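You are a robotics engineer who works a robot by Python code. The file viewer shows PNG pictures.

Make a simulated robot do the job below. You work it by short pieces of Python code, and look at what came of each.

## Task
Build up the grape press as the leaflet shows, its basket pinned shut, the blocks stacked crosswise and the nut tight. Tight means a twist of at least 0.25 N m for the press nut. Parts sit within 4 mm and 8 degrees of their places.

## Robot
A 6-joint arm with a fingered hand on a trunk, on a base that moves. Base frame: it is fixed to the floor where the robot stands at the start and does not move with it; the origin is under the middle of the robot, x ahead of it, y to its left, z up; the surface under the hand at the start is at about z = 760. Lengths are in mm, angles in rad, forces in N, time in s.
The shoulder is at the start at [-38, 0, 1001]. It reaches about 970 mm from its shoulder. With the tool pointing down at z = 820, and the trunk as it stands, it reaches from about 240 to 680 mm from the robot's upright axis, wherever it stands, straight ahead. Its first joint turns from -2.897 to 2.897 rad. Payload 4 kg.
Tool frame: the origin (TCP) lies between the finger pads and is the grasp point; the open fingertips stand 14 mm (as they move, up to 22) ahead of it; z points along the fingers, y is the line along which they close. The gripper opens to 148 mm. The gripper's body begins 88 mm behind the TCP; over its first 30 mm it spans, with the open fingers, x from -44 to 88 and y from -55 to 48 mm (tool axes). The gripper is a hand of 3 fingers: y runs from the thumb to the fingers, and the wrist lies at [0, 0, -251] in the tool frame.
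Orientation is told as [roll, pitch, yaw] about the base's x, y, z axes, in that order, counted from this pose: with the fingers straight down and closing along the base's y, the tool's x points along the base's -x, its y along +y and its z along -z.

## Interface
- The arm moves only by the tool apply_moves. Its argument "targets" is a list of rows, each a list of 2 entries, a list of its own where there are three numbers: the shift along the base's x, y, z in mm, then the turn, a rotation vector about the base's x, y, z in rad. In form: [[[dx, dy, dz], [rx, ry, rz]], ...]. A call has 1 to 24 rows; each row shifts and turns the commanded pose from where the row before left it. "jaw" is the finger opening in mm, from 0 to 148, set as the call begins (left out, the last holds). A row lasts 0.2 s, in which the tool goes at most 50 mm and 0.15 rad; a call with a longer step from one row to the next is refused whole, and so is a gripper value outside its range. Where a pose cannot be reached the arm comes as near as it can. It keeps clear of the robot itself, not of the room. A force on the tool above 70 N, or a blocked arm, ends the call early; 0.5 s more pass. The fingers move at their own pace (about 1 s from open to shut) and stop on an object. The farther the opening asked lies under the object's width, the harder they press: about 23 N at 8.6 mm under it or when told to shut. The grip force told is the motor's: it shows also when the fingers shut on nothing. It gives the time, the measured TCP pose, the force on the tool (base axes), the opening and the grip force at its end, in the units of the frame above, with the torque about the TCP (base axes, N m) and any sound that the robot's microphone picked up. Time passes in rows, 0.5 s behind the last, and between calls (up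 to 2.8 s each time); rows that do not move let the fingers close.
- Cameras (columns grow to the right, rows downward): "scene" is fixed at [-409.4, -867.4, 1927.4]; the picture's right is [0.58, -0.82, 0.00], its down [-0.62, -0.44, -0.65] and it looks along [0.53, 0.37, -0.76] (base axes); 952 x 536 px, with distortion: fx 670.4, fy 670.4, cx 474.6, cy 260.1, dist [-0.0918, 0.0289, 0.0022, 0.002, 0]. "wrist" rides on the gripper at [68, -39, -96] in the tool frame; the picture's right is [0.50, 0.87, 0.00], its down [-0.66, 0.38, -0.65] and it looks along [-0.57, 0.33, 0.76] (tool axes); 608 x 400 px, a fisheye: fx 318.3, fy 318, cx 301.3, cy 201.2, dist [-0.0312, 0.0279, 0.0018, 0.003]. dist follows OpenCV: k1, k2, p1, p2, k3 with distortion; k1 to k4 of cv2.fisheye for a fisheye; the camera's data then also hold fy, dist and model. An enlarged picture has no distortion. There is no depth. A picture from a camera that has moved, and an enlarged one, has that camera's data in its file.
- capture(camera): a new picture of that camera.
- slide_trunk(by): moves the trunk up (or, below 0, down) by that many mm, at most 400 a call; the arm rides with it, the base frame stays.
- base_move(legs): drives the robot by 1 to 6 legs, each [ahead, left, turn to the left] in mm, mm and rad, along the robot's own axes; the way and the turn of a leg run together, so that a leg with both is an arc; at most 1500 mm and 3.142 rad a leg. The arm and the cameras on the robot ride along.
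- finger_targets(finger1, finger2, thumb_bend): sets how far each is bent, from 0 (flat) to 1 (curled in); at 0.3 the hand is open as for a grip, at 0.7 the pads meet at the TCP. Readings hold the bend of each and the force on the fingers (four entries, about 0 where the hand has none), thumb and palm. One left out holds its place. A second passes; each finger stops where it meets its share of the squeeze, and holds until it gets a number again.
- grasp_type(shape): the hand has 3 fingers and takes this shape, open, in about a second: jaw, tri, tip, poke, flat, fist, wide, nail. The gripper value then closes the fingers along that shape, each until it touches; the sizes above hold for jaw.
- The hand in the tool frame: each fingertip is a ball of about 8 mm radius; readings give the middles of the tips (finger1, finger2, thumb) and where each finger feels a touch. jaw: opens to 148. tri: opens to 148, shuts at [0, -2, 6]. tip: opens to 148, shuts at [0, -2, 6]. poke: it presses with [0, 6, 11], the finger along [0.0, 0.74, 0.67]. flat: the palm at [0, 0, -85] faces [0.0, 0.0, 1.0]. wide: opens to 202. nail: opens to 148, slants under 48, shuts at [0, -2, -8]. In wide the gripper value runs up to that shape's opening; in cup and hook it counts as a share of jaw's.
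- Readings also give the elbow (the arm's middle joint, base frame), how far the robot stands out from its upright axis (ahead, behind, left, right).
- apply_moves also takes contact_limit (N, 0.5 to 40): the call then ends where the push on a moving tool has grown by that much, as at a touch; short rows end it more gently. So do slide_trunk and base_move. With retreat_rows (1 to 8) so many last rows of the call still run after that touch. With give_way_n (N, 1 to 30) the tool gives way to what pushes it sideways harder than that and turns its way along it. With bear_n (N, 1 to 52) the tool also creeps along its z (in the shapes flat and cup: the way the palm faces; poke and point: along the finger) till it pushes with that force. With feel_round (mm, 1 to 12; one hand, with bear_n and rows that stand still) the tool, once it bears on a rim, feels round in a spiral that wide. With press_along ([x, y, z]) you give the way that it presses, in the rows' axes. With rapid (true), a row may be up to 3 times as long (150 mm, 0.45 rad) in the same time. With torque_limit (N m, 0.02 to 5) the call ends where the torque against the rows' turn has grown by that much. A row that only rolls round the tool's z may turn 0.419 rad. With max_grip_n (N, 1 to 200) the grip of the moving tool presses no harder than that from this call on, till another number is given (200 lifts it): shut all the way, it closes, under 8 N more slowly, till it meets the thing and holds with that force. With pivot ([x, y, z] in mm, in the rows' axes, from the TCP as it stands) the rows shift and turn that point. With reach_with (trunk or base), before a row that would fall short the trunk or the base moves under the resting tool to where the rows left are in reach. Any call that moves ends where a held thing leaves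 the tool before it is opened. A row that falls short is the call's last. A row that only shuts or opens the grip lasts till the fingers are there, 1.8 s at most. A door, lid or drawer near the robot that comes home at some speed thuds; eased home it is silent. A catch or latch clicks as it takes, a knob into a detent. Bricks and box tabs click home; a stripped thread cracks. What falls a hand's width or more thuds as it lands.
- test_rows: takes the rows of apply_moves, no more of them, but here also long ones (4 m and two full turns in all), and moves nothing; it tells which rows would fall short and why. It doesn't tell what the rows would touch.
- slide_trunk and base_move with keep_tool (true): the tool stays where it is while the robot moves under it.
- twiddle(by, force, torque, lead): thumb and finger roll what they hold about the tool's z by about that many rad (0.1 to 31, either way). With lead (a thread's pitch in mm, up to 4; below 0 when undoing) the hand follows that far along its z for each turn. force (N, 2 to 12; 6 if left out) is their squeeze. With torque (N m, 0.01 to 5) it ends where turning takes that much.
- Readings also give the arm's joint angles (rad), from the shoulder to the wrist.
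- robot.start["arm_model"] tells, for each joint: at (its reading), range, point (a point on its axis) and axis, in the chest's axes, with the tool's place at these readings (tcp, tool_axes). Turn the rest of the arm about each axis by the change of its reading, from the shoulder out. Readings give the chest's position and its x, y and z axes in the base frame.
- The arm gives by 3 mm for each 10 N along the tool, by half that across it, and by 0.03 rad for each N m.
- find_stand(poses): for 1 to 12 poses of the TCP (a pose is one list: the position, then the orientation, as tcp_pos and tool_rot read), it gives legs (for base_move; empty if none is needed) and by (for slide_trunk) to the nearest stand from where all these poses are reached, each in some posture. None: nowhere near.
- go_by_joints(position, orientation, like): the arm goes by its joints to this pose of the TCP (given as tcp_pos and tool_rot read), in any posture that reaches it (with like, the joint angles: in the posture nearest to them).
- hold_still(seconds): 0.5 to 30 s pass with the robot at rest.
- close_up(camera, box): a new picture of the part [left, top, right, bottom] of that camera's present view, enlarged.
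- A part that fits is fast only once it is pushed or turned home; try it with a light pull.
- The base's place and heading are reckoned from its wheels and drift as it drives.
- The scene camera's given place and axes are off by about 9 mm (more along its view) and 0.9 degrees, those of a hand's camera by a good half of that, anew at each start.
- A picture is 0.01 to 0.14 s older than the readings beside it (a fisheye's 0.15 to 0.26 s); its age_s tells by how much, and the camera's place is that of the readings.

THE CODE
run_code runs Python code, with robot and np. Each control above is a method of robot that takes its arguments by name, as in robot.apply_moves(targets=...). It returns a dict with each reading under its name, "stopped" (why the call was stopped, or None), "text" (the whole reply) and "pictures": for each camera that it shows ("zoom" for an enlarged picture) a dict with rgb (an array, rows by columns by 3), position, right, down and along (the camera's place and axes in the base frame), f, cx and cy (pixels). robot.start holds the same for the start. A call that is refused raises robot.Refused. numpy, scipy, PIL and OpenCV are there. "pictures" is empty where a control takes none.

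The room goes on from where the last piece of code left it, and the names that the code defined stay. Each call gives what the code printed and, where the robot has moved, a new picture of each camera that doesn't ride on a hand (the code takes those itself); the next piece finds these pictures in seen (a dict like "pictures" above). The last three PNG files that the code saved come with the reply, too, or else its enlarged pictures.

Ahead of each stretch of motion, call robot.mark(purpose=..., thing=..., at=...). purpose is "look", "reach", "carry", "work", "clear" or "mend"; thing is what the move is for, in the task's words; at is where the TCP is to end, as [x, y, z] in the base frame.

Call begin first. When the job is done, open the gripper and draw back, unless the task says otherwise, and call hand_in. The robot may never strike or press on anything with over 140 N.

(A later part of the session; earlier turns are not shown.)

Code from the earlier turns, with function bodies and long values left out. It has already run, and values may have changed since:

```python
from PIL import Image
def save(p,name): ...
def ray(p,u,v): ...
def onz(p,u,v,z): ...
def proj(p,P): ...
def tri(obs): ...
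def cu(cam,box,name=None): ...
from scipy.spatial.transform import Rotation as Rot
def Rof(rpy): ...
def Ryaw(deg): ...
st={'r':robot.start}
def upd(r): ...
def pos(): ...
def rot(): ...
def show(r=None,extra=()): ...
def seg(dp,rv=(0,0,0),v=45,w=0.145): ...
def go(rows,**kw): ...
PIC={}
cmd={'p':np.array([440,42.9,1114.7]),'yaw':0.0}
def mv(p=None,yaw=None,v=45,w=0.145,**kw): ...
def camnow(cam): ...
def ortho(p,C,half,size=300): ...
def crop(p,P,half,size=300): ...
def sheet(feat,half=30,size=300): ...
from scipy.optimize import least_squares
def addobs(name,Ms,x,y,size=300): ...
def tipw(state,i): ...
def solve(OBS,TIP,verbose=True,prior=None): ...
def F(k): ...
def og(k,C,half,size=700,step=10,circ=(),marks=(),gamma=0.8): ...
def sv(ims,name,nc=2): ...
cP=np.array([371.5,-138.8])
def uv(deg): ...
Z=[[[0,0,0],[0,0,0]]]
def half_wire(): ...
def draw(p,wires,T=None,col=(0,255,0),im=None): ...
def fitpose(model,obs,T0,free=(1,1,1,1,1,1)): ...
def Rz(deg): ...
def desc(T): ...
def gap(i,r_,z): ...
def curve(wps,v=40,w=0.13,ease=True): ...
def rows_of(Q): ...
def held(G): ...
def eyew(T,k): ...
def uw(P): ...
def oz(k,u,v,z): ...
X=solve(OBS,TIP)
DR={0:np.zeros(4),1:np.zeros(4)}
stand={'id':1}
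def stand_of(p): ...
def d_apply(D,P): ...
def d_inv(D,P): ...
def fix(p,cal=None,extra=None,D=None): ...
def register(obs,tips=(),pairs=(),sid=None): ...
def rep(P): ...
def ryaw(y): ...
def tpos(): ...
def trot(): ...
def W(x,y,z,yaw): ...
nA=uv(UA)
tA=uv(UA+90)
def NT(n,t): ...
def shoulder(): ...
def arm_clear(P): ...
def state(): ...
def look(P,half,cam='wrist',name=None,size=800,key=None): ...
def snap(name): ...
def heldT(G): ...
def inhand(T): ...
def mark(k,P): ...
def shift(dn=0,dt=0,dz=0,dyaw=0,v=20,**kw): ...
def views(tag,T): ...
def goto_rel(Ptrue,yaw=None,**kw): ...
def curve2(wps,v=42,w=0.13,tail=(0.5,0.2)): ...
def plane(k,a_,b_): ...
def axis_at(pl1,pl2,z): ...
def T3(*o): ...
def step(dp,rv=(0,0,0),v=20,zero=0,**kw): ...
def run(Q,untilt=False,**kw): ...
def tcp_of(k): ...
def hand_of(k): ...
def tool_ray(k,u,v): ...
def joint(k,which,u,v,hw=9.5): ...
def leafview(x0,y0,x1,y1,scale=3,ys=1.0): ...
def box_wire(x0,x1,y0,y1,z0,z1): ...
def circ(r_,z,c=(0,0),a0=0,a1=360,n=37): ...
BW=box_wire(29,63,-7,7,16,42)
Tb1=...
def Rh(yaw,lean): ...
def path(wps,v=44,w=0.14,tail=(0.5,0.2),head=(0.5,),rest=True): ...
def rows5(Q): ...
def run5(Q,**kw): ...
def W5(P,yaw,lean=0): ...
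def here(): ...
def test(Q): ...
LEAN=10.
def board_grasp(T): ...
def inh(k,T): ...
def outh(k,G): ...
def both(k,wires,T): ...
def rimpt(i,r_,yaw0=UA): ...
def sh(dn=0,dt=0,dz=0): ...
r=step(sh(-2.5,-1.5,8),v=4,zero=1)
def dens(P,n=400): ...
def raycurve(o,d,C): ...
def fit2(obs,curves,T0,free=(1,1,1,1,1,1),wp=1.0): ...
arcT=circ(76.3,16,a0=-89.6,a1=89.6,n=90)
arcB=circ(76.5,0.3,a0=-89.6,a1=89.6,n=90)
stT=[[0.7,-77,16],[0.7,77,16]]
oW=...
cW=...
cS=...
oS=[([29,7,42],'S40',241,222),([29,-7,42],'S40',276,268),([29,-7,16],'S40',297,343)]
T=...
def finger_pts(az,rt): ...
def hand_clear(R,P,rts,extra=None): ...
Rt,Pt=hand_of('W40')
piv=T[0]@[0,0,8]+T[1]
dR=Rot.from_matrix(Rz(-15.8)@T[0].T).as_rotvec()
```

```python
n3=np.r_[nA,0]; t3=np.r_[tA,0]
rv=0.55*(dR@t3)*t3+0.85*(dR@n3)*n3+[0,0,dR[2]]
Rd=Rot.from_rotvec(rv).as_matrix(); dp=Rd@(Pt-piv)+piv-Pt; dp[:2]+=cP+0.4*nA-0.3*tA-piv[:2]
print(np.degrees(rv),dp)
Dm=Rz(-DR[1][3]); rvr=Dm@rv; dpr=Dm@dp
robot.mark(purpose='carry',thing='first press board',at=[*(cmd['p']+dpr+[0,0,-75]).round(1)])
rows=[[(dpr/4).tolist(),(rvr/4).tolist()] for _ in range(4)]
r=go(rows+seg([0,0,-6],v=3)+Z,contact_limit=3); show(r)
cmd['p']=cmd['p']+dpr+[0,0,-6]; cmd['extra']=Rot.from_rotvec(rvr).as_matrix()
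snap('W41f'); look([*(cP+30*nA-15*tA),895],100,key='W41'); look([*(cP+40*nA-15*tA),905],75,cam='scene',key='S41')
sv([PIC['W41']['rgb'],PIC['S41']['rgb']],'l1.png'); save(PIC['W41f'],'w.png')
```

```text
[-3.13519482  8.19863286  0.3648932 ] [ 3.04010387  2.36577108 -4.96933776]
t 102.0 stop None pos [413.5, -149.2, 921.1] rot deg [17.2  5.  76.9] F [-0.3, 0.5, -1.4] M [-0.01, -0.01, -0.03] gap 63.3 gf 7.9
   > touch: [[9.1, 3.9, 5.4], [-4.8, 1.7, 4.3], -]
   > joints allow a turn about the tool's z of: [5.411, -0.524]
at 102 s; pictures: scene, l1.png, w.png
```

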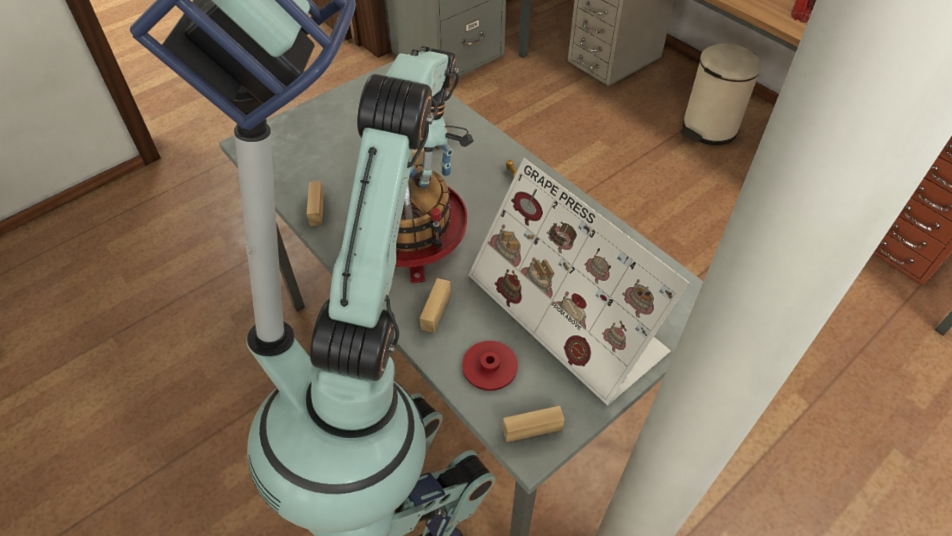

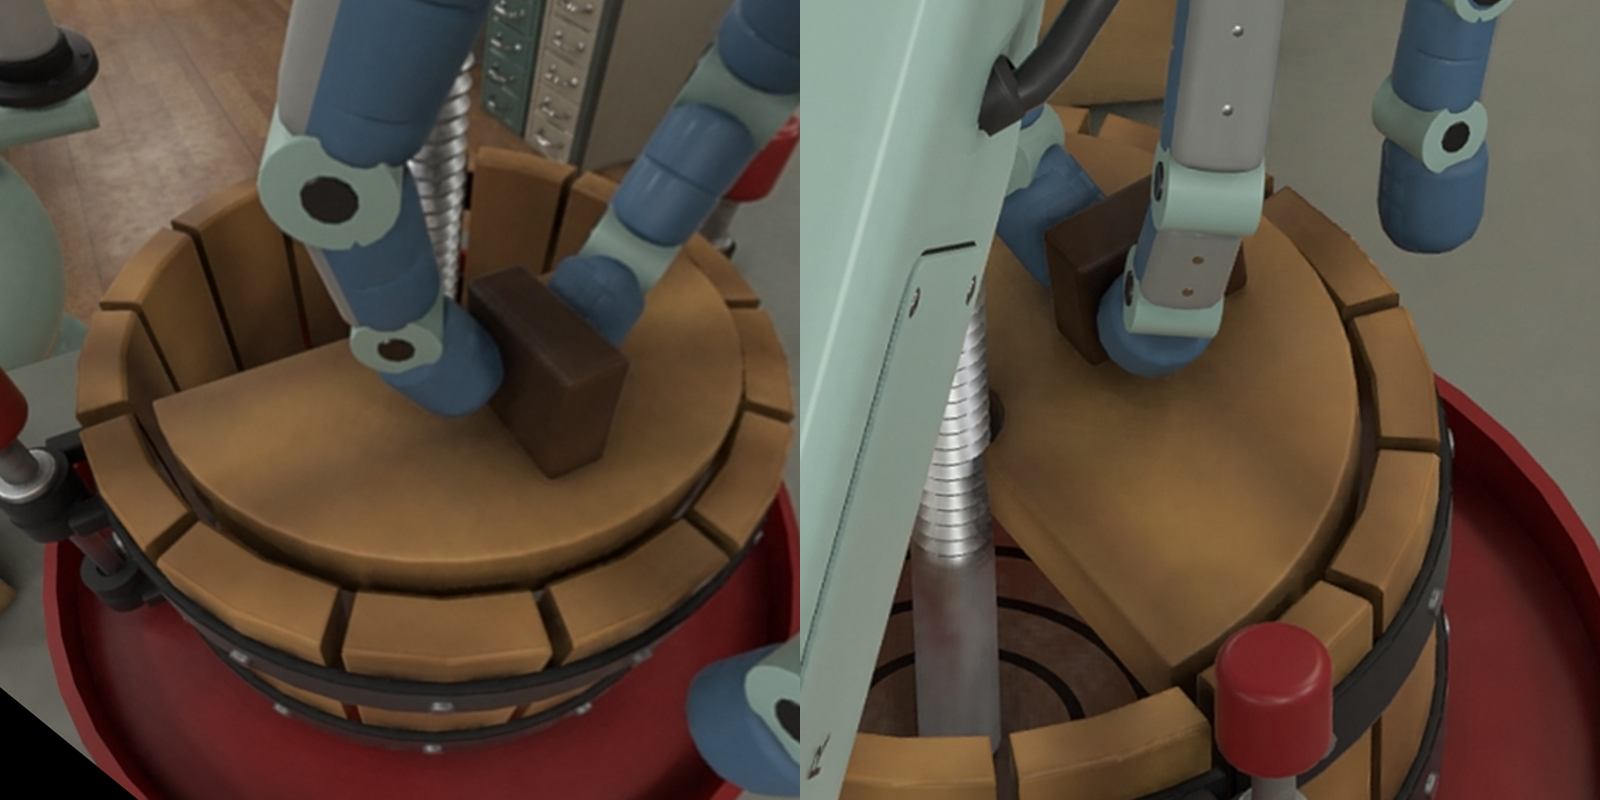

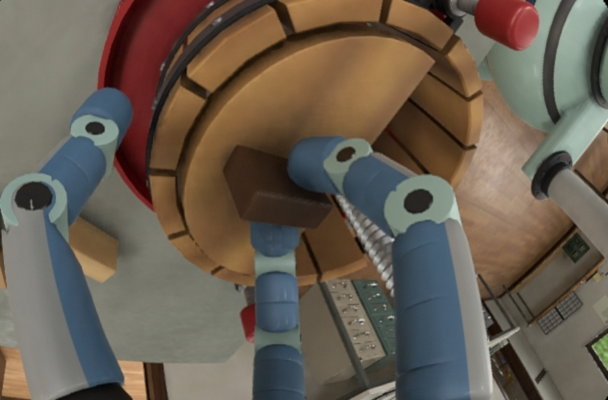

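```python
r=step([0,0,-73],v=5,contact_limit=4); show(r,['fingertips']); print(tpos())
snap('W42f'); look([*(cP+30*nA),840],80,key='W42'); look([*(cP+50*nA),880],110,cam='scene',key='S42')
sv([PIC['W42']['rgb'],PIC['S42']['rgb']],'l1.png'); save(PIC['W42f'],'w.png')
```

```text
t 105.8 stop stopped in row 15: the force on the tool changed by as much as was asked; the commanded pose now lies on the row's line, as far along as the tool got pos [411.4, -150.7, 851.1] rot deg [17.2  5.  76.9] F [-0.2, -0.2, -0.4] M [0.01, 0.03, 0.04] gap 62.9 gf 8.9
   fingertips [[13.9, 4.7, 4.9], [-11.2, 1.5, 5.0], [-0.5, -73.2, 6.1]]
   > touch: [[7.3, 4.2, 4.2], [-6.3, 2.4, 4.1], -]
   > joints allow a turn about the tool's z of: [5.411, -0.524]
   > stopped in row 15: the force on the tool changed by as much as was asked; the commanded pose now lies on the row's line, as far along as the tool got
[ 411.61937088 -148.12945819  851.13719218]
at 106 s; pictures: scene, l1.png, w.png
```

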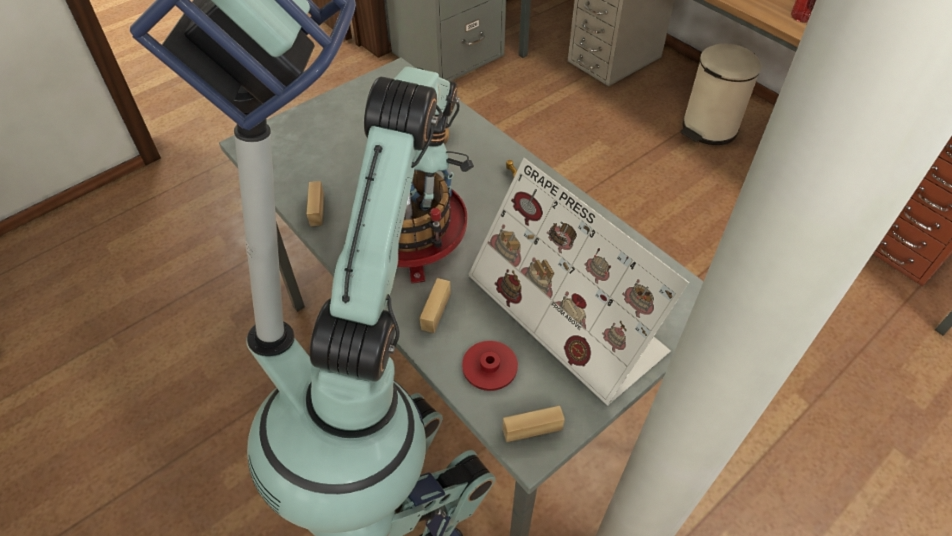

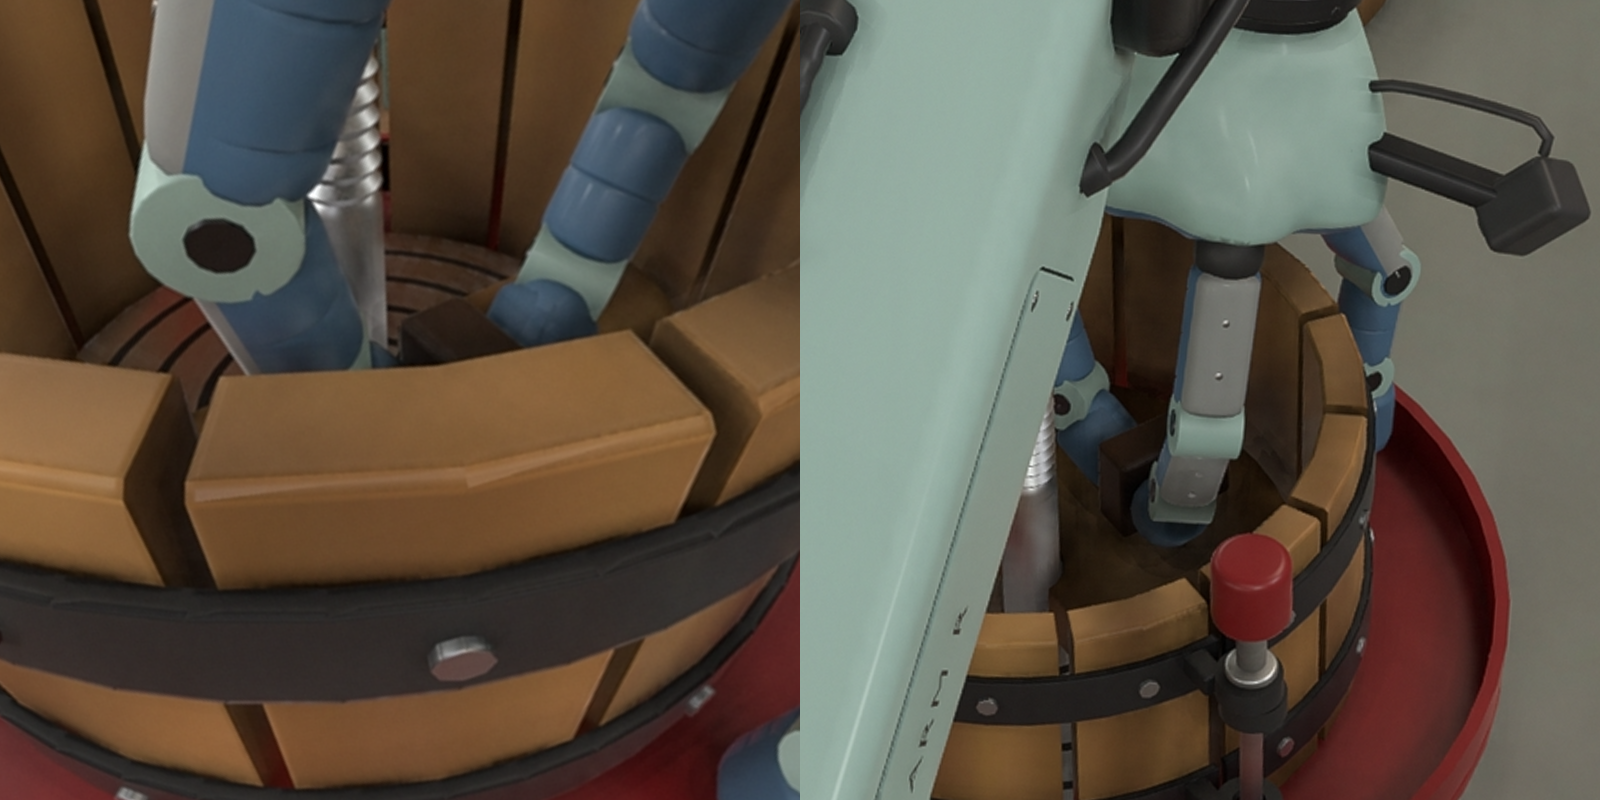

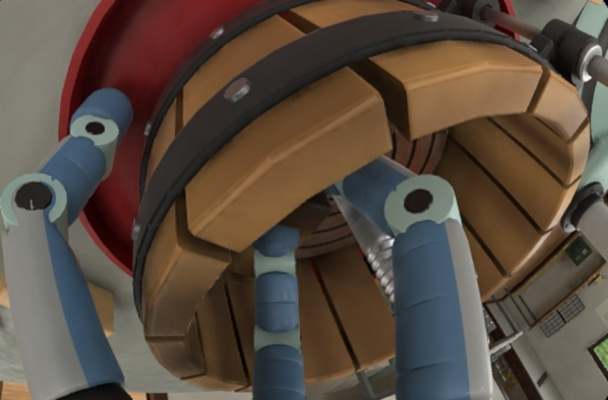

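```python
robot.mark(purpose='clear',thing='first press board',at=[*(cmd['p']+[0,0,110]).round(1)])
r=upd(robot.finger_targets(finger1=0.61,finger2=0.61)); show(r,['fingertips','bend','finger forces'])
def with_undo(Q,k0=2,k1=None):
    """rows along Q that also take the extra turn of the hand out again"""
    E=Rot.from_matrix(cmd.get('extra',np.eye(3))).as_rotvec(); n=len(Q)-1; k1=k1 or n-2
    Rs=[Rot.from_rotvec(E*(1-np.clip((i-k0)/max(k1-k0,1),0,1))).as_matrix()@Rh(*Q[i,3:]) for i in range(n+1)]
    return [[(Q[i+1,:3]-Q[i,:3]).tolist(),Rot.from_matrix(Rs[i+1]@Rs[i].T).as_rotvec().tolist()] for i in range(n)]
Q=path([[*(cmd['p']+[0,0,75]),cmd['yaw'],LEAN],[*(cmd['p']+sh(5,0,160)),cmd['yaw'],LEAN]],v=35,head=(0.3,0.6))
r=go(with_undo(Q,k0=4)); cmd['p']=Q[-1,:3].copy(); cmd['extra']=np.eye(3); show(r)
TBf=(Rz(-15.8),np.array([*cP,816.]))
snap('W43f'); look([*cP,850],100,key='W43'); look([*cP,870],110,cam='scene',key='S43')
sv([PIC['W43']['rgb'],draw(PIC['S43'],BW,TBf)],'l1.png')
```

```text
t 106.8 stop None pos [411.3, -150.8, 851.3] rot deg [17.2  5.  76.9] F [0.1, 0.1, -0.6] M [0.01, -0.01, 0.0] gap 73.0 gf 0.1
   fingertips [[21.8, 12.2, 5.9], [-22.1, 12.5, 6.2], [-0.5, -73.2, 6.1]]
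   bend [0.61, 0.61, 0.38]
   finger forces [0.1, 0.0, 0.0, 0.1, 0.0, 0.0]
   > mean force: [0.32, -0.03, 0.04]
t 108.6 stop None pos [415.3, -150.7, 1009.3] rot deg [ 9.7  0.3 76.5] F [1.2, 0.7, -0.1] M [-0.01, 0.02, -0.01] gap 72.9 gf 0.2
   > joints allow a turn about the tool's z of: [5.411, -0.524]
at 109 s; pictures: scene, l1.png
```

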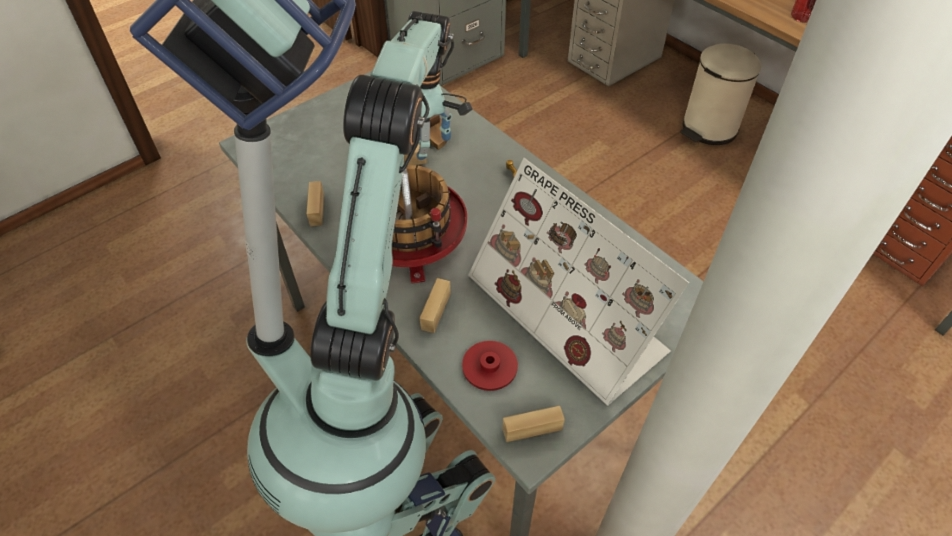

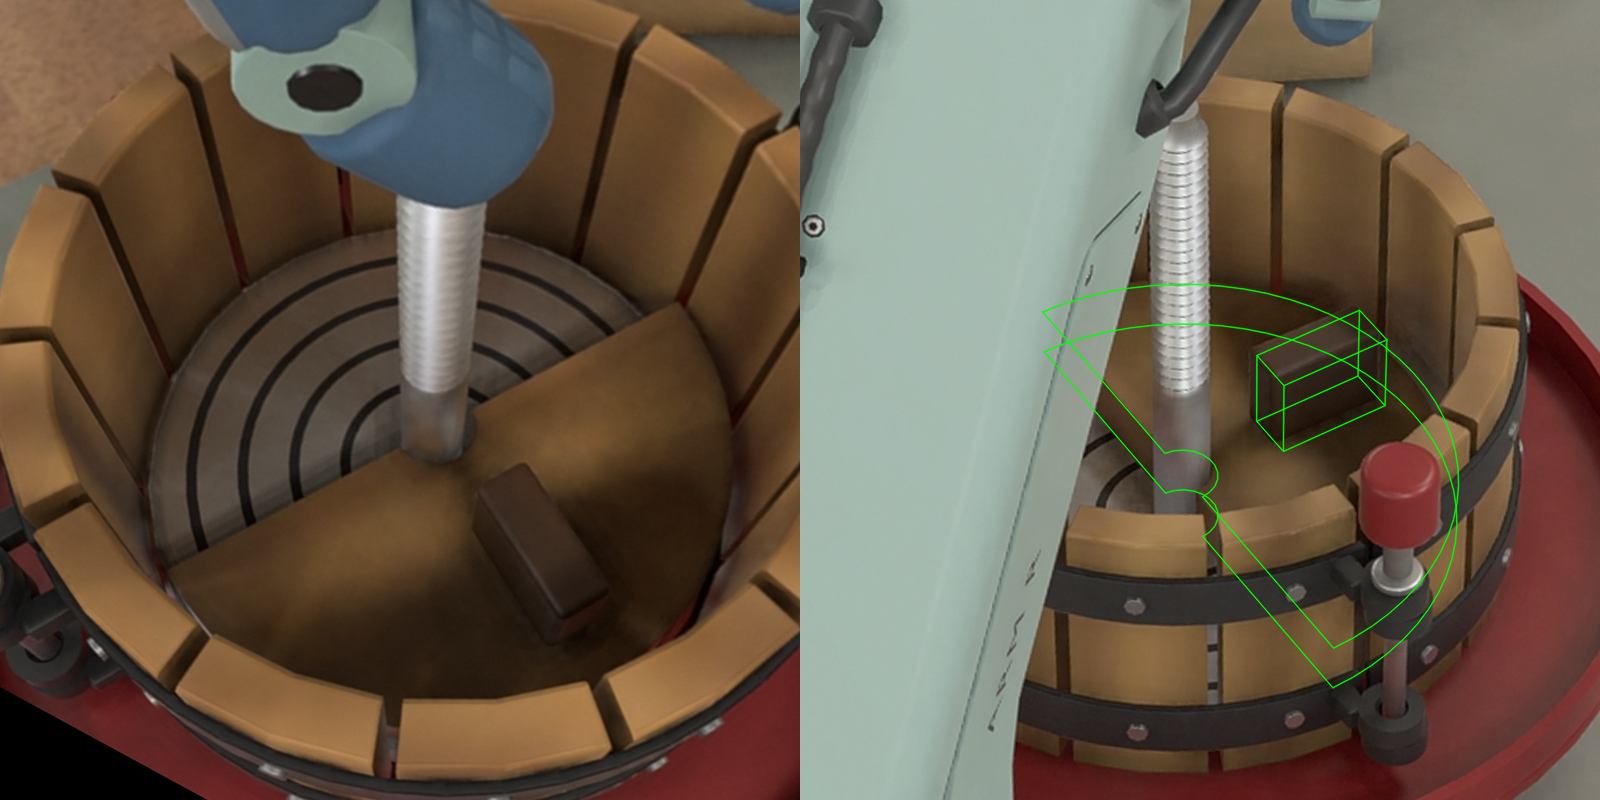

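```python
def reg2(obs,curves,sid=None,wc=1.0):
    sid=stand['id'] if sid is None else sid
    cr=[(dens(C),v,P) for C,v,P in curves]
    def res(D):
        out=[]
        for P,v,x,y in obs:
            P=X[P] if isinstance(P,str) else np.array(P,float)
            o,d=ray(fix(PIC[v],D=D),x,y); e=P-o; out+=list(e-d*(e@d))
        for C,v,P in cr:
            q=fix(PIC[v],D=D); out+=[wc*raycurve(*ray(q,x,y),C) for x,y in P]
        return np.r_[out,D[2]*0.3,(D[3]-DR[sid][3])*0.5]
    s=least_squares(res,DR[sid]); DR[sid]=s.x; n=3*len(obs)
    print('drift',s.x.round(2),'pts',np.linalg.norm(s.fun[:n].reshape(-1,3),axis=1).round(1),'curves',s.fun[n:-2].round(1))
sv([og('SP',[*cP,816],85,size=700,circ=[(cP,r_) for r_ in (23.5,37.5,51.5,65.5)])],'l2.png',1)
rings=[circ(r_,816,cP,n=120) for r_ in (23.5,37.5,51.5,65.5)]
reg2([(rimpt(3,80),'W43',185,72),(rimpt(4,80),'W43',92,190),(rimpt(5,80),'W43',52,336),(rimpt(6,80),'W43',67,490),(rimpt(7,80),'W43',205,632)][:0],[(rings[3],'W43',[(197,545),(196,450),(215,385),(270,313),(340,272),(390,259),(500,262),(560,283),(610,325)]),(rings[2],'W43',[(250,520),(244,450),(275,370),(340,318),(395,300),(490,300),(540,322),(570,350)]),(rings[1],'W43',[(297,495),(296,440),(330,375),(395,342),(480,344),(525,374)]),(rings[0],'W43',[(347,470),(352,425),(398,385)])])
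T=fit2([([0.5,76.5,16],'W43',677,303),([29,-7,42],'W43',478,484),([29,7,42],'W43',525,461),([63,7,42],'W43',609,591),([63,-7,42],'W43',560,618)],[([[0.5,-77,16],[0.5,77,16]],'W43',[(170,570),(280,512),(400,449),(475,408),(580,354)]),(circ(76.6,16,a0=-89,a1=89,n=90),'W43',[(712,355),(730,440),(727,520),(700,590),(650,650)])],TBf,(0,0,1,1,1,0)); desc(T); print(uw(T[1]))
Image.fromarray(draw(PIC['W43'],rings+[circ(8,832,cP)],None,(255,0,255),both('W43',BW,T))).save('l1.png')
```

```text
drift [ 0.39  2.65 -2.86 -0.26] pts [] curves [-1.2  1.   0.8  0.4  0.4  0.5 -0.3 -1.3 -0.2 -0.2  0.1 -0.2  0.4  0.6 -0.8 -0.9  0.2 -0.5 -0.2 -0.6  0.2 -0.1  1.  -0.  -0.7 -0.4]
pts [0.8 2.  1.  0.9 0.8] curves [-0.5 -0.6 -0.6 -0.3 -0.7 -0.2  0.9  0.  -0.3  0. ]
  at [ 370.2 -137.1  816. ] ZYX deg [-16.96   0.     0.  ]
[-1.69292276  1.28003955]
at 109 s; pictures: l2.png, l1.png
```

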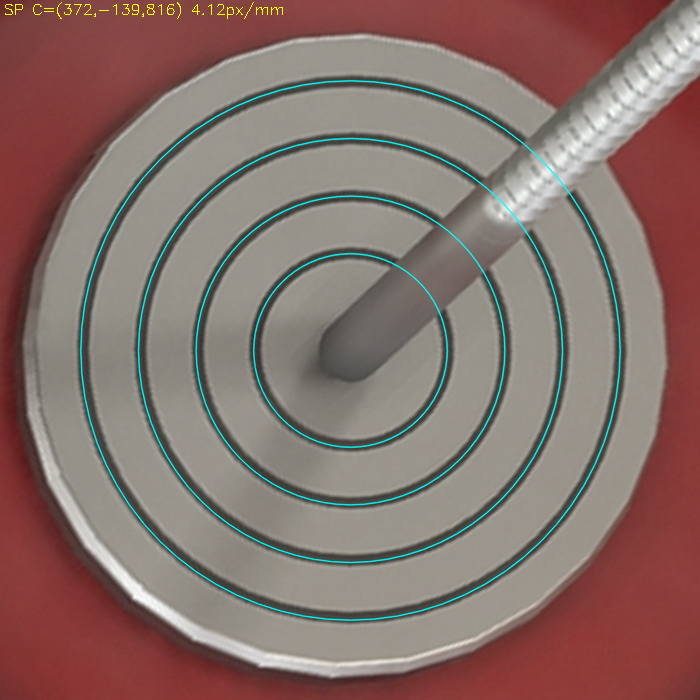

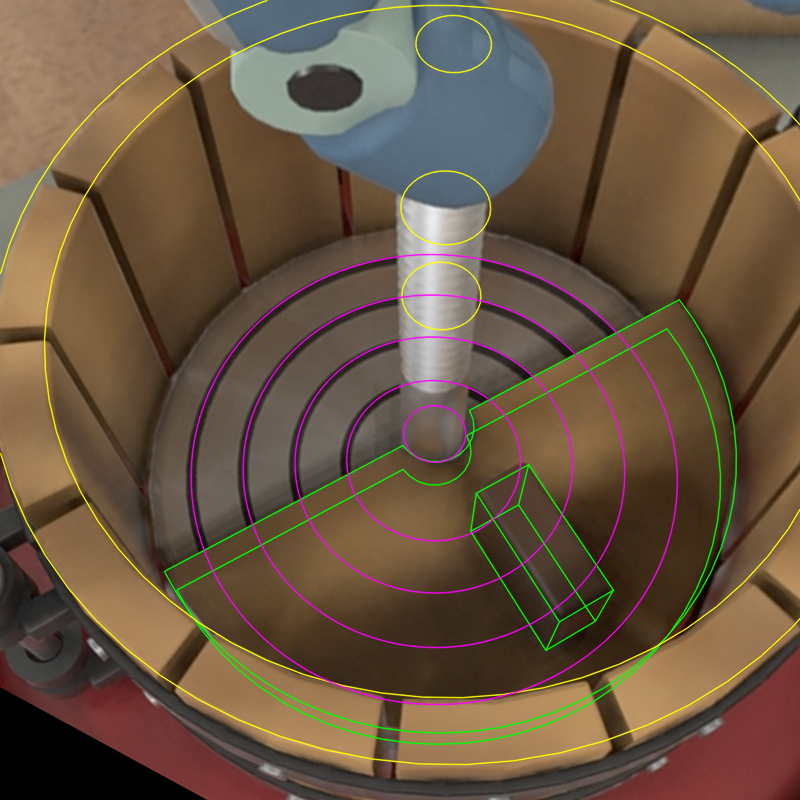

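```python
DR[1]=np.array([0.5,3.0,0.2,-0.5])
L2,W2_=54.3,14.5
def blockfit(k,pts_,T0):
    cs=[[-L2,W2_,44],[L2,W2_,44],[L2,-W2_,44],[-L2,-W2_,44]]
    T=fitpose(None,[(c,k,*p_) for c,p_ in zip(cs,pts_)],T0,(0,0,1,1,1,0)); desc(T); print('   n,t',(T[1][:2]@nA).round(),(T[1][:2]@tA).round()); return T
Tk={}
Tk[1]=blockfit('Sb1',[(167,545),(284,169),(424,186),(320,562)],(Rz(45),np.array([320,110,760.])))
Tk[3]=blockfit('Sb3',[(229,569),(444,156),(579,198),(368,615)],(Rz(15),np.array([240,-300,760.])))
Tk[4]=blockfit('Sb4',[(69*1.6,259*1.6),(384*1.6,133*1.6),(421*1.6,206*1.6),(106*1.6,331*1.6)],(Rz(-50),np.array([124,-626,760.])))
c2=(X['b2aP']+X['b2aQ']+X['b2bP']+X['b2bQ'])/4; d2=X['b2bP']+X['b2bQ']-X['b2aP']-X['b2aQ']
Tk[2]=(Rz(np.degrees(np.arctan2(d2[1],d2[0]))),np.array([c2[0],c2[1],760.])); desc(Tk[2])
am=robot.start['arm_model']; JI=[0,1,3,4,5,6]
def fk(q):
    R=np.eye(3); t=np.zeros(3)
    for i,a_ in zip(JI,q):
        Ri=Rot.from_rotvec(np.array(am['axis'][i])/np.linalg.norm(am['axis'][i])*(a_-am['at'][i])).as_matrix(); p_=np.array(am['point'][i])
        t=t+R@(p_-Ri@p_); R=R@Ri
    return R@np.array(am['tool_axes']).T,R@np.array(am['tcp'])+t
lo=np.array([am['range'][i][0] for i in JI]); hi=np.array([am['range'][i][1] for i in JI])
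CH=np.array(robot.start['chest axes']).T; CP0=np.array([-68.3,0.3,1006.7])
def ik(P,yaw,lean,base):
    """base=(n,t,heading deg)"""
    Rb=Rz(base[2]); Rc=Rb@CH; pc=np.r_[NT(base[0],base[1]),0]+Rb@CP0
    Pt=Rc.T@(np.array(P)-pc); Rt=Rc.T@Rh(yaw,lean)
    az=np.arctan2(Pt[1],Pt[0]-30); q=np.array([-az,0.3,1.4,0,1.3,az-np.radians(yaw-base[2])-1.573])
    def res(q):
        R,t=fk(q); return np.r_[(t-Pt)/200,Rot.from_matrix(R@Rt.T).as_rotvec()]
    s=least_squares(res,q); m=np.minimum(s.x-lo,hi-s.x)
    return s.x,m,np.linalg.norm(s.fun)
print(ik(tpos(),cmd['yaw'],10,(107,-345,-15))[0].round(2),st['r']['joint angles'])
def P3(n,t,z): return [*NT(n,t),z]
jobs={'bd pick':(P3(680,244,797),74.5,10),'bd place':(P3(351,-35,852),-105.5,10),'bd above':(P3(335,-35,955),-105.5,10),'k1':([*Tk[1][1][:2],802],-135,0),'k2':([*Tk[2][1][:2],802],-44,0),'k3':([*Tk[3][1][:2],802],-165,0),'k4':([*Tk[4][1][:2],802],-50,0),'plate':([183.6,-485.8,785],-120,0),'nut':([667,-252,782],-105,0),'top':(P3(395,-35,1030),-105,0),'L2near':(P3(325,-35,918),-105.5,0)}
for base in [(85,40,-15.5),(95,60,-15.5),(80,80,-15.5),(100,20,-15.5)]:
    print(base)
    for k,(P,y,l) in jobs.items():
        q,m,e=ik(P,y,l,base); print('  ',k,q.round(2),'margin',m.min().round(2),m.argmin(),'err',round(e,3))
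```

```text
resid [0.8 0.5 0.5 0.4]
  at [309.7 104.3 760. ] ZYX deg [41.3  0.   0. ]
   n,t 271.0 183.0
resid [0.4 0.3 0.5 0.3]
  at [ 230.9 -316.8  760. ] ZYX deg [17.81  0.    0.  ]
   n,t 307.0 -244.0
resid [0.6 0.3 0.5 0.8]
  at [ 115.2 -628.1  760. ] ZYX deg [-42.25   0.     0.  ]
   n,t 279.0 -574.0
  at [564.4  31.4 760. ] ZYX deg [-44.01   0.     0.  ]
[-0.71  0.25  1.49 -0.02  1.39 -2.45] [-0.719, 0.246, 0.0, 1.496, -0.026, 1.384, -2.443]
(85, 40, -15.5)
   bd pick [-0.3   1.02  0.62 -0.01  1.47 -2.84] margin 0.16 5 err 0.0
   bd place [ 0.31 -0.14  2.53  0.28  0.4  -0.55] margin 0.03 2 err 0.0
   bd above [ 0.36 -0.41  2.42  0.18  0.79 -0.46] margin 0.14 2 err 0.0
   k1 [-0.6   0.02  2.59 -0.3   0.38  1.38] margin -0.02 2 err 0.0
   k2 [-0.29  0.43  1.78 -0.08  0.74 -0.73] margin 0.78 2 err 0.0
   k3 [ 0.86  0.26  2.22  0.29  0.55 -0.06] margin 0.35 2 err 0.0
   k4 [ 1.23  0.91  1.06  0.21  1.11 -2.29] margin 0.72 5 err 0.0
   plate [ 1.07  0.59  1.71  0.25  0.76 -1.  ] margin 0.85 2 err 0.0
   nut [ 0.16  0.87  0.97  0.04  1.12 -0.18] margin 0.89 4 err 0.0
   top [ 0.26 -0.23  2.    0.05  1.18 -0.28] margin 0.57 2 err 0.0
   L2near [ 0.3  -0.26  2.4   0.08  0.82 -0.35] margin 0.17 2 err 0.0
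(95, 60, -15.5)
   bd pick [-0.28  0.94  0.79 -0.01  1.39 -2.86] margin 0.14 5 err 0.0
   bd place [ 0.4  -0.14  2.54  0.36  0.41 -0.7 ] margin 0.02 2 err 0.0
   bd above [ 0.46 -0.41  2.43  0.23  0.8  -0.59] margin 0.14 2 err 0.0
   k1 [-0.55 -0.02  2.64 -0.3   0.36  1.33] margin -0.08 2 err 0.0
   k2 [-0.26  0.4   1.84 -0.08  0.71 -0.76] margin 0.73 2 err 0.0
   k3 [ 0.91  0.28  2.19  0.29  0.56 -0.11] margin 0.37 2 err 0.0
   k4 [ 1.25  0.97  0.95  0.2   1.16 -2.3 ] margin 0.7 5 err 0.0
   plate [ 1.11  0.63  1.66  0.25  0.78 -1.03] margin 0.9 2 err 0.0
   nut [ 0.19  0.84  1.01  0.04  1.09 -0.22] margin 0.92 4 err 0.0
   top [ 0.33 -0.24  2.01  0.07  1.18 -0.36] margin 0.55 2 err 0.0
   L2near [ 0.39 -0.27  2.41  0.1   0.82 -0.45] margin 0.16 2 err 0.0
(80, 80, -15.5)
   bd pick [-0.24  0.99  0.69 -0.01  1.44 -2.9 ] margin 0.1 5 err 0.0
   bd place [ 0.44 -0.09  2.48  0.38  0.44 -0.76] margin 0.08 2 err 0.0
   bd above [ 0.51 -0.34  2.37  0.25  0.8  -0.66] margin 0.19 2 err 0.0
   k1 [-0.45 -0.02  2.63 -0.24  0.36  1.18] margin -0.07 2 err 0.0
   k2 [-0.21  0.42  1.8  -0.06  0.73 -0.82] margin 0.76 2 err 0.0
   k3 [ 0.91  0.33  2.11  0.28  0.6  -0.1 ] margin 0.46 2 err 0.0
   k4 [ 1.24  1.07  0.74  0.2   1.26 -2.26] margin 0.71 2 err 0.0
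   plate [ 1.1   0.68  1.56  0.24  0.83 -1.  ] margin 1.01 2 err 0.0
   nut [ 0.22  0.91  0.87  0.05  1.17 -0.24] margin 0.83 2 err 0.0
   top [ 0.38 -0.19  1.96  0.08  1.19 -0.41] margin 0.61 2 err 0.0
   L2near [ 0.44 -0.21  2.35  0.11  0.83 -0.51] margin 0.22 2 err 0.0
(100, 20, -15.5)
   bd pick [-0.34  0.98  0.72 -0.01  1.42 -2.81] margin 0.2 5 err 0.0
   bd place [ 0.24 -0.18  2.59  0.24  0.38 -0.45] margin -0.02 2 err 0.0
   bd above [ 0.29 -0.47  2.47  0.15  0.79 -0.37] margin 0.1 2 err 0.0
   k1 [-0.7   0.03  2.59 -0.34  0.39  1.52] margin -0.02 2 err 0.0
   k2 [-0.34  0.42  1.82 -0.1   0.72 -0.67] margin 0.75 2 err 0.0
   k3 [ 0.85  0.22  2.3   0.31  0.51 -0.07] margin 0.27 2 err 0.0
   k4 [ 1.24  0.84  1.21  0.22  1.03 -2.32] margin 0.69 5 err 0.0
   plate [ 1.08  0.55  1.81  0.27  0.71 -1.03] margin 0.75 2 err 0.0
   nut [ 0.13  0.8   1.09  0.03  1.05 -0.16] margin 0.96 4 err 0.0
   top [ 0.2  -0.28  2.05  0.04  1.18 -0.22] margin 0.51 2 err 0.0
   L2near [ 0.24 -0.32  2.45  0.06  0.82 -0.28] margin 0.12 2 err 0.0
at 109 s; pictures: none, as the robot has not moved
```

```python
bt=d_apply(DR[1],[*st['r']['robot x, y, heading'][:2],0]); print(bt[:2]@nA,bt[:2]@tA)
g1,y1=board_grasp(Tb1)
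robot.mark(purpose='reach',thing='second press board',at=[*g1.round(1)])
h0=st['r']['robot x, y, heading']; y0=np.degrees(st['r']['tool_rot'][2])
r=upd(robot.base_move(legs=[[78-bt[:2]@nA,65-bt[:2]@tA,0]])); show(r,['robot x, y, heading','chest position','joint angles'])
h1=r['robot x, y, heading']; dh=np.degrees(h1[2]-h0[2])
cmd['p']=Rz(dh)@(cmd['p']-[h0[0],h0[1],0])+[h1[0],h1[1],0]; cmd['yaw']+=dh; print(cmd)
DR[2]=DR[1].copy(); stand['id']=2
r=upd(robot.hold_still(seconds=0.5)); show(r)
snap('W44f'); save(PIC['W44f'],'w.png'); look(tpos()+[0,0,10],110,cam='scene',key='S44hand',name='l1.png')
```

```text
104.66724289056388 -341.645112743628
t 112.8 stop None pos [497.2, 251.2, 1009.8] rot deg [ 9.7  0.2 76.5] F [0.4, 0.6, 0.3] M [0.0, 0.02, 0.01] gap 72.9 gf 0.0
   robot x, y, heading [95.2, 38.0, -0.265]
   chest position [27.4, 55.9, 1007.2]
   joint angles [-0.719, 0.246, 0.0, 1.496, -0.024, 1.386, -2.443]
{'p': array([ 501.05529292,  248.56627426, 1011.11267428]), 'yaw': np.float64(76.13983446755388), 'tilt': array([0., 0., 0.]), 'lean': np.float64(10.0), 'extra': array([[1., 0., 0.],
       [0., 1., 0.],
       [0., 0., 1.]])}
t 113.3 stop None pos [497.4, 251.6, 1009.7] rot deg [ 9.7  0.3 76.5] F [0.1, 0.3, -0.3] M [0.0, -0.02, 0.0] gap 72.9 gf 0.0
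   > mean force: [-0.11, -0.27, 0.32]
at 113 s; pictures: scene, w.png, l1.png
```

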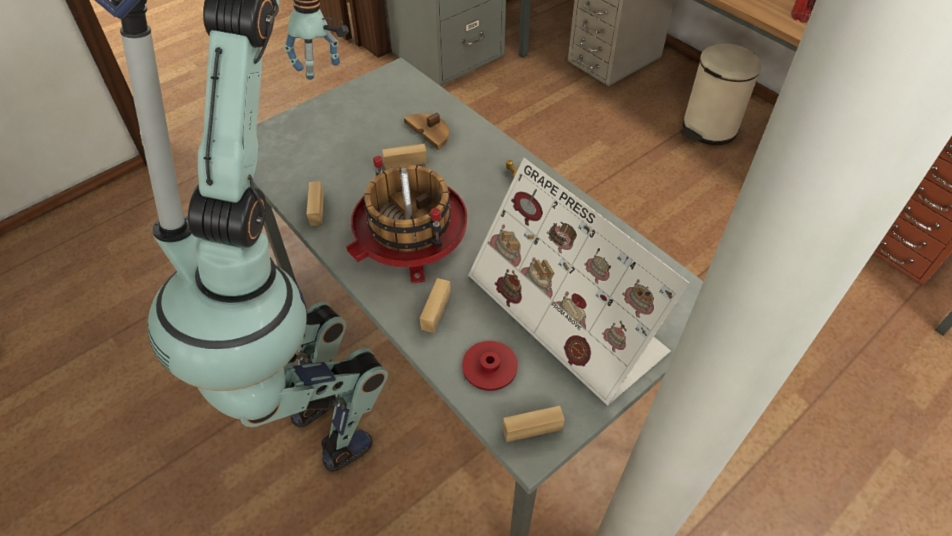

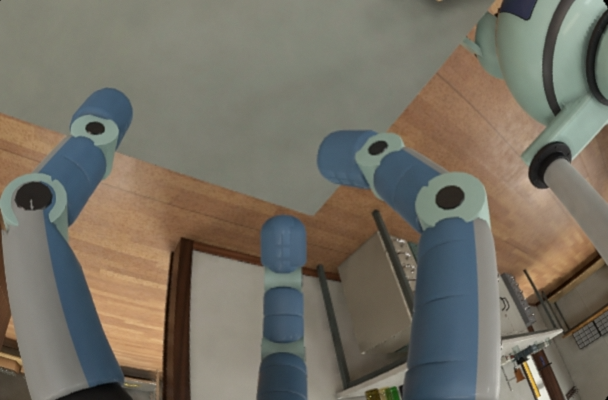

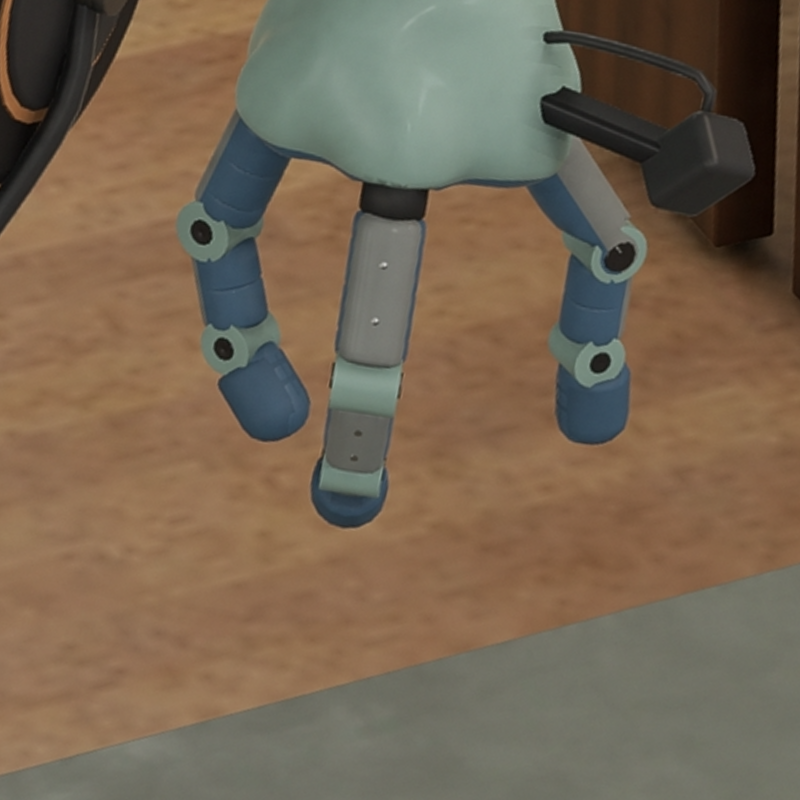

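```python
cmd['p']=pos()+[-0.5,0,1]; cmd['yaw']=76.4
def tipoff(k,L):
    es=[]
    for i,x,y in L:
        o,d=ray(F(k),x,y); P=d_apply(DR[stand['id']],tipw(PIC[k]['state'],i)); es.append(o+d*(P[2]-o[2])/d[2]-P)
    return np.mean(es,0),np.round(es,1)
e,es=tipoff('S44hand',[(0,349,490),(1,277,407),(2,593,410)]); print(e,es)
DR[2][:2]+=e[:2]
Q=path([W5([*NT(590,270),920],y1,LEAN),W5([*NT(668,246),860],y1,LEAN),W5(g1+[0,0,42],y1,LEAN)])
test(np.vstack([Q,[*rep(g1),Q[-1,3],LEAN]]))
print(robot.test_rows(targets=[[(rep(g1)-cmd['p']).tolist(),[0,0,0]],[[*(NT(-10,0)),100],[0,0,0]],[[*NT(-345,-279),58],[0,0,-np.pi]],[[*NT(26,0),-105],[0,0,0]]])['text'])
```

```text
[-6.3167862  -6.63175957  0.        ] [[-8.5 -8.8  0. ]
 [-7.  -5.9  0. ]
 [-3.5 -5.3  0. ]]
every row is in reach
would fall short: row 3, 4 (row 3: the arm would meet the robot's body; short by 40.0 mm and 0.297 rad; another posture of the arm reaches the last pose; with reach_with the robot looks for a place from which the rows are in reach)
fingertips at the last pose, as now bent (base frame): [[350.0, -104.0, 845.0], [340.0, -146.0, 845.0], [264.0, -105.0, 830.0]]
at 113 s; pictures: scene
```

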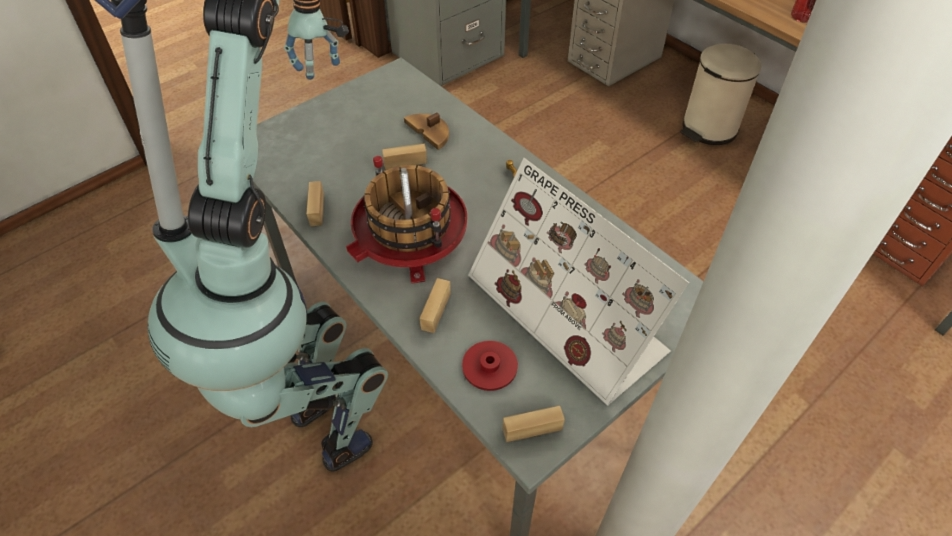

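```python
import inspect
p=snap('W45f'); im=Image.fromarray(p['rgb']).resize((1216,800),Image.LANCZOS); im.save('w.png')
s=robot.capture(camera='scene')['pictures']['scene']; Image.fromarray(s['rgb']).resize((1428,804),Image.LANCZOS).save('s.png')
print(p['state'].keys(), p['state'].get('stand'))
```

```text
dict_keys(['tcp_pos', 'tool_rot', 'fingertips', 'robot x, y, heading', 'stand']) 2
at 113 s; pictures: w.png, s.png
```

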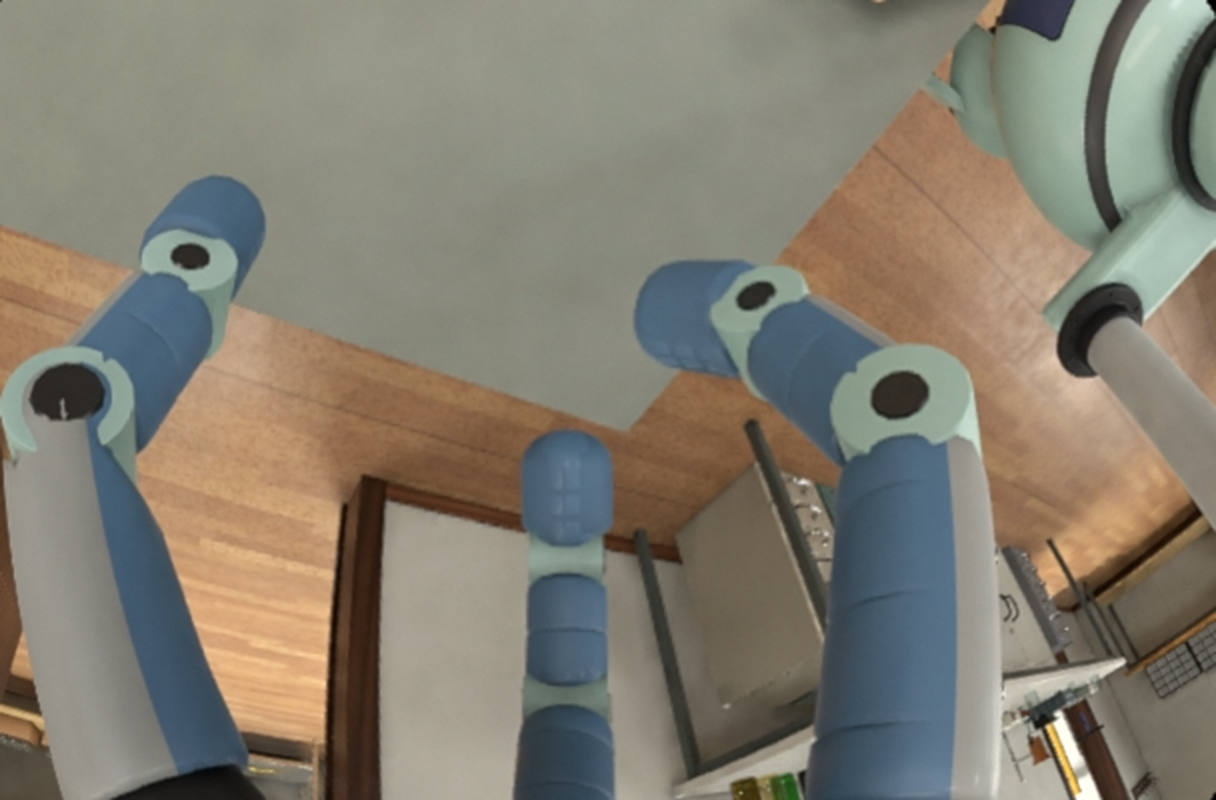

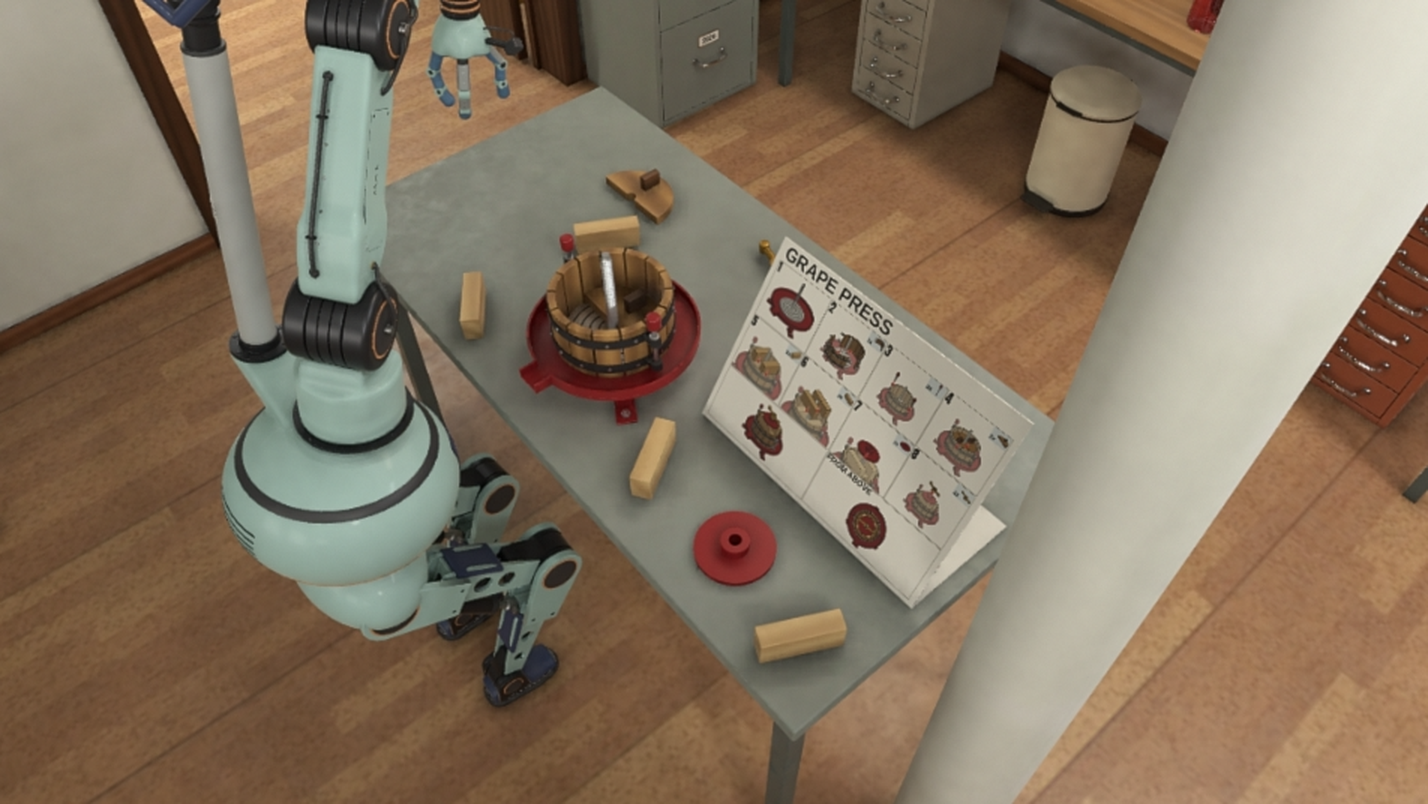

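```python
Tn=(Rz(163.5),np.array([*(cP+NT(-1.8,0.5)),816.]))
gp,yp=board_grasp(Tn); yp=yp-360; print(gp,yp,uw(gp), gp[:2]@nA, gp[:2]@tA)
def chain(L):
    return np.array([[*cmd['p'],cmd['yaw'],cmd['lean']]]+L,float)
L=[list(Q[-1]),W5(g1,y1,10),W5(g1+[0,0,90],y1,10),W5([600,40,950],20,10),W5([470,10,975],-35,10),W5([*(cP+NT(-55,90)),975],-80,10),W5(gp+[*NT(-15,0),105],yp,10),W5(gp+[0,0,95],yp,10),W5(gp+[0,0,45],yp,10),W5(gp,yp,10)]
test(chain(L))
for P in L: 
    q,m,e=ik(d_apply(DR[2],P[:3]),P[3]-0.5,P[4],(71,57,-15.7)); print(np.round(P,0),q.round(2),m.min().round(2),round(e,3))
```

```text
[ 323.35642093 -124.05059069  852.76276855] -106.5 [-50.33422711   1.34716809] 344.7471728546618 -33.12568210680354
would fall short: row 7, 8, 9, 10 (row 7: the arm would meet the robot's body; short by 21.0 mm and 0.105 rad; another posture of the arm reaches the last pose; with reach_with the robot looks for a place from which the rows are in reach)
[723.  60. 839.  75.  10.] [-0.28  1.08  0.39 -0.01  1.65 -2.87] 0.13 0.0
[723.  60. 797.  75.  10.] [-0.28  1.09  0.48 -0.01  1.55 -2.87] 0.13 0.0
[723.  60. 887.  75.  10.] [-0.28  1.1   0.21 -0.01  1.8  -2.87] 0.14 0.014
[603.  45. 950.  20.  10.] [-0.21  0.39  1.38  0.13  1.25 -2.03] 0.75 0.0
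[473.  14. 975. -34.  10.] [-0.11 -0.06  1.97  0.17  0.96 -1.22] 0.59 0.0
[346. -34. 975. -80.  10.] [ 0.09 -0.41  2.35  0.14  0.86 -0.62] 0.22 0.0
[ 313. -117.  958. -106.   10.] [ 0.4  -0.37  2.38  0.2   0.8  -0.5 ] 0.18 0.0
[ 328. -121.  948. -106.   10.] [ 0.37 -0.32  2.37  0.19  0.76 -0.48] 0.2 0.0
[ 328. -121.  898. -106.   10.] [ 0.36 -0.22  2.45  0.23  0.58 -0.52] 0.12 0.0
[ 328. -121.  853. -106.   10.] [ 0.35 -0.11  2.5   0.31  0.42 -0.59] 0.07 0.0
at 113 s; pictures: scene
```

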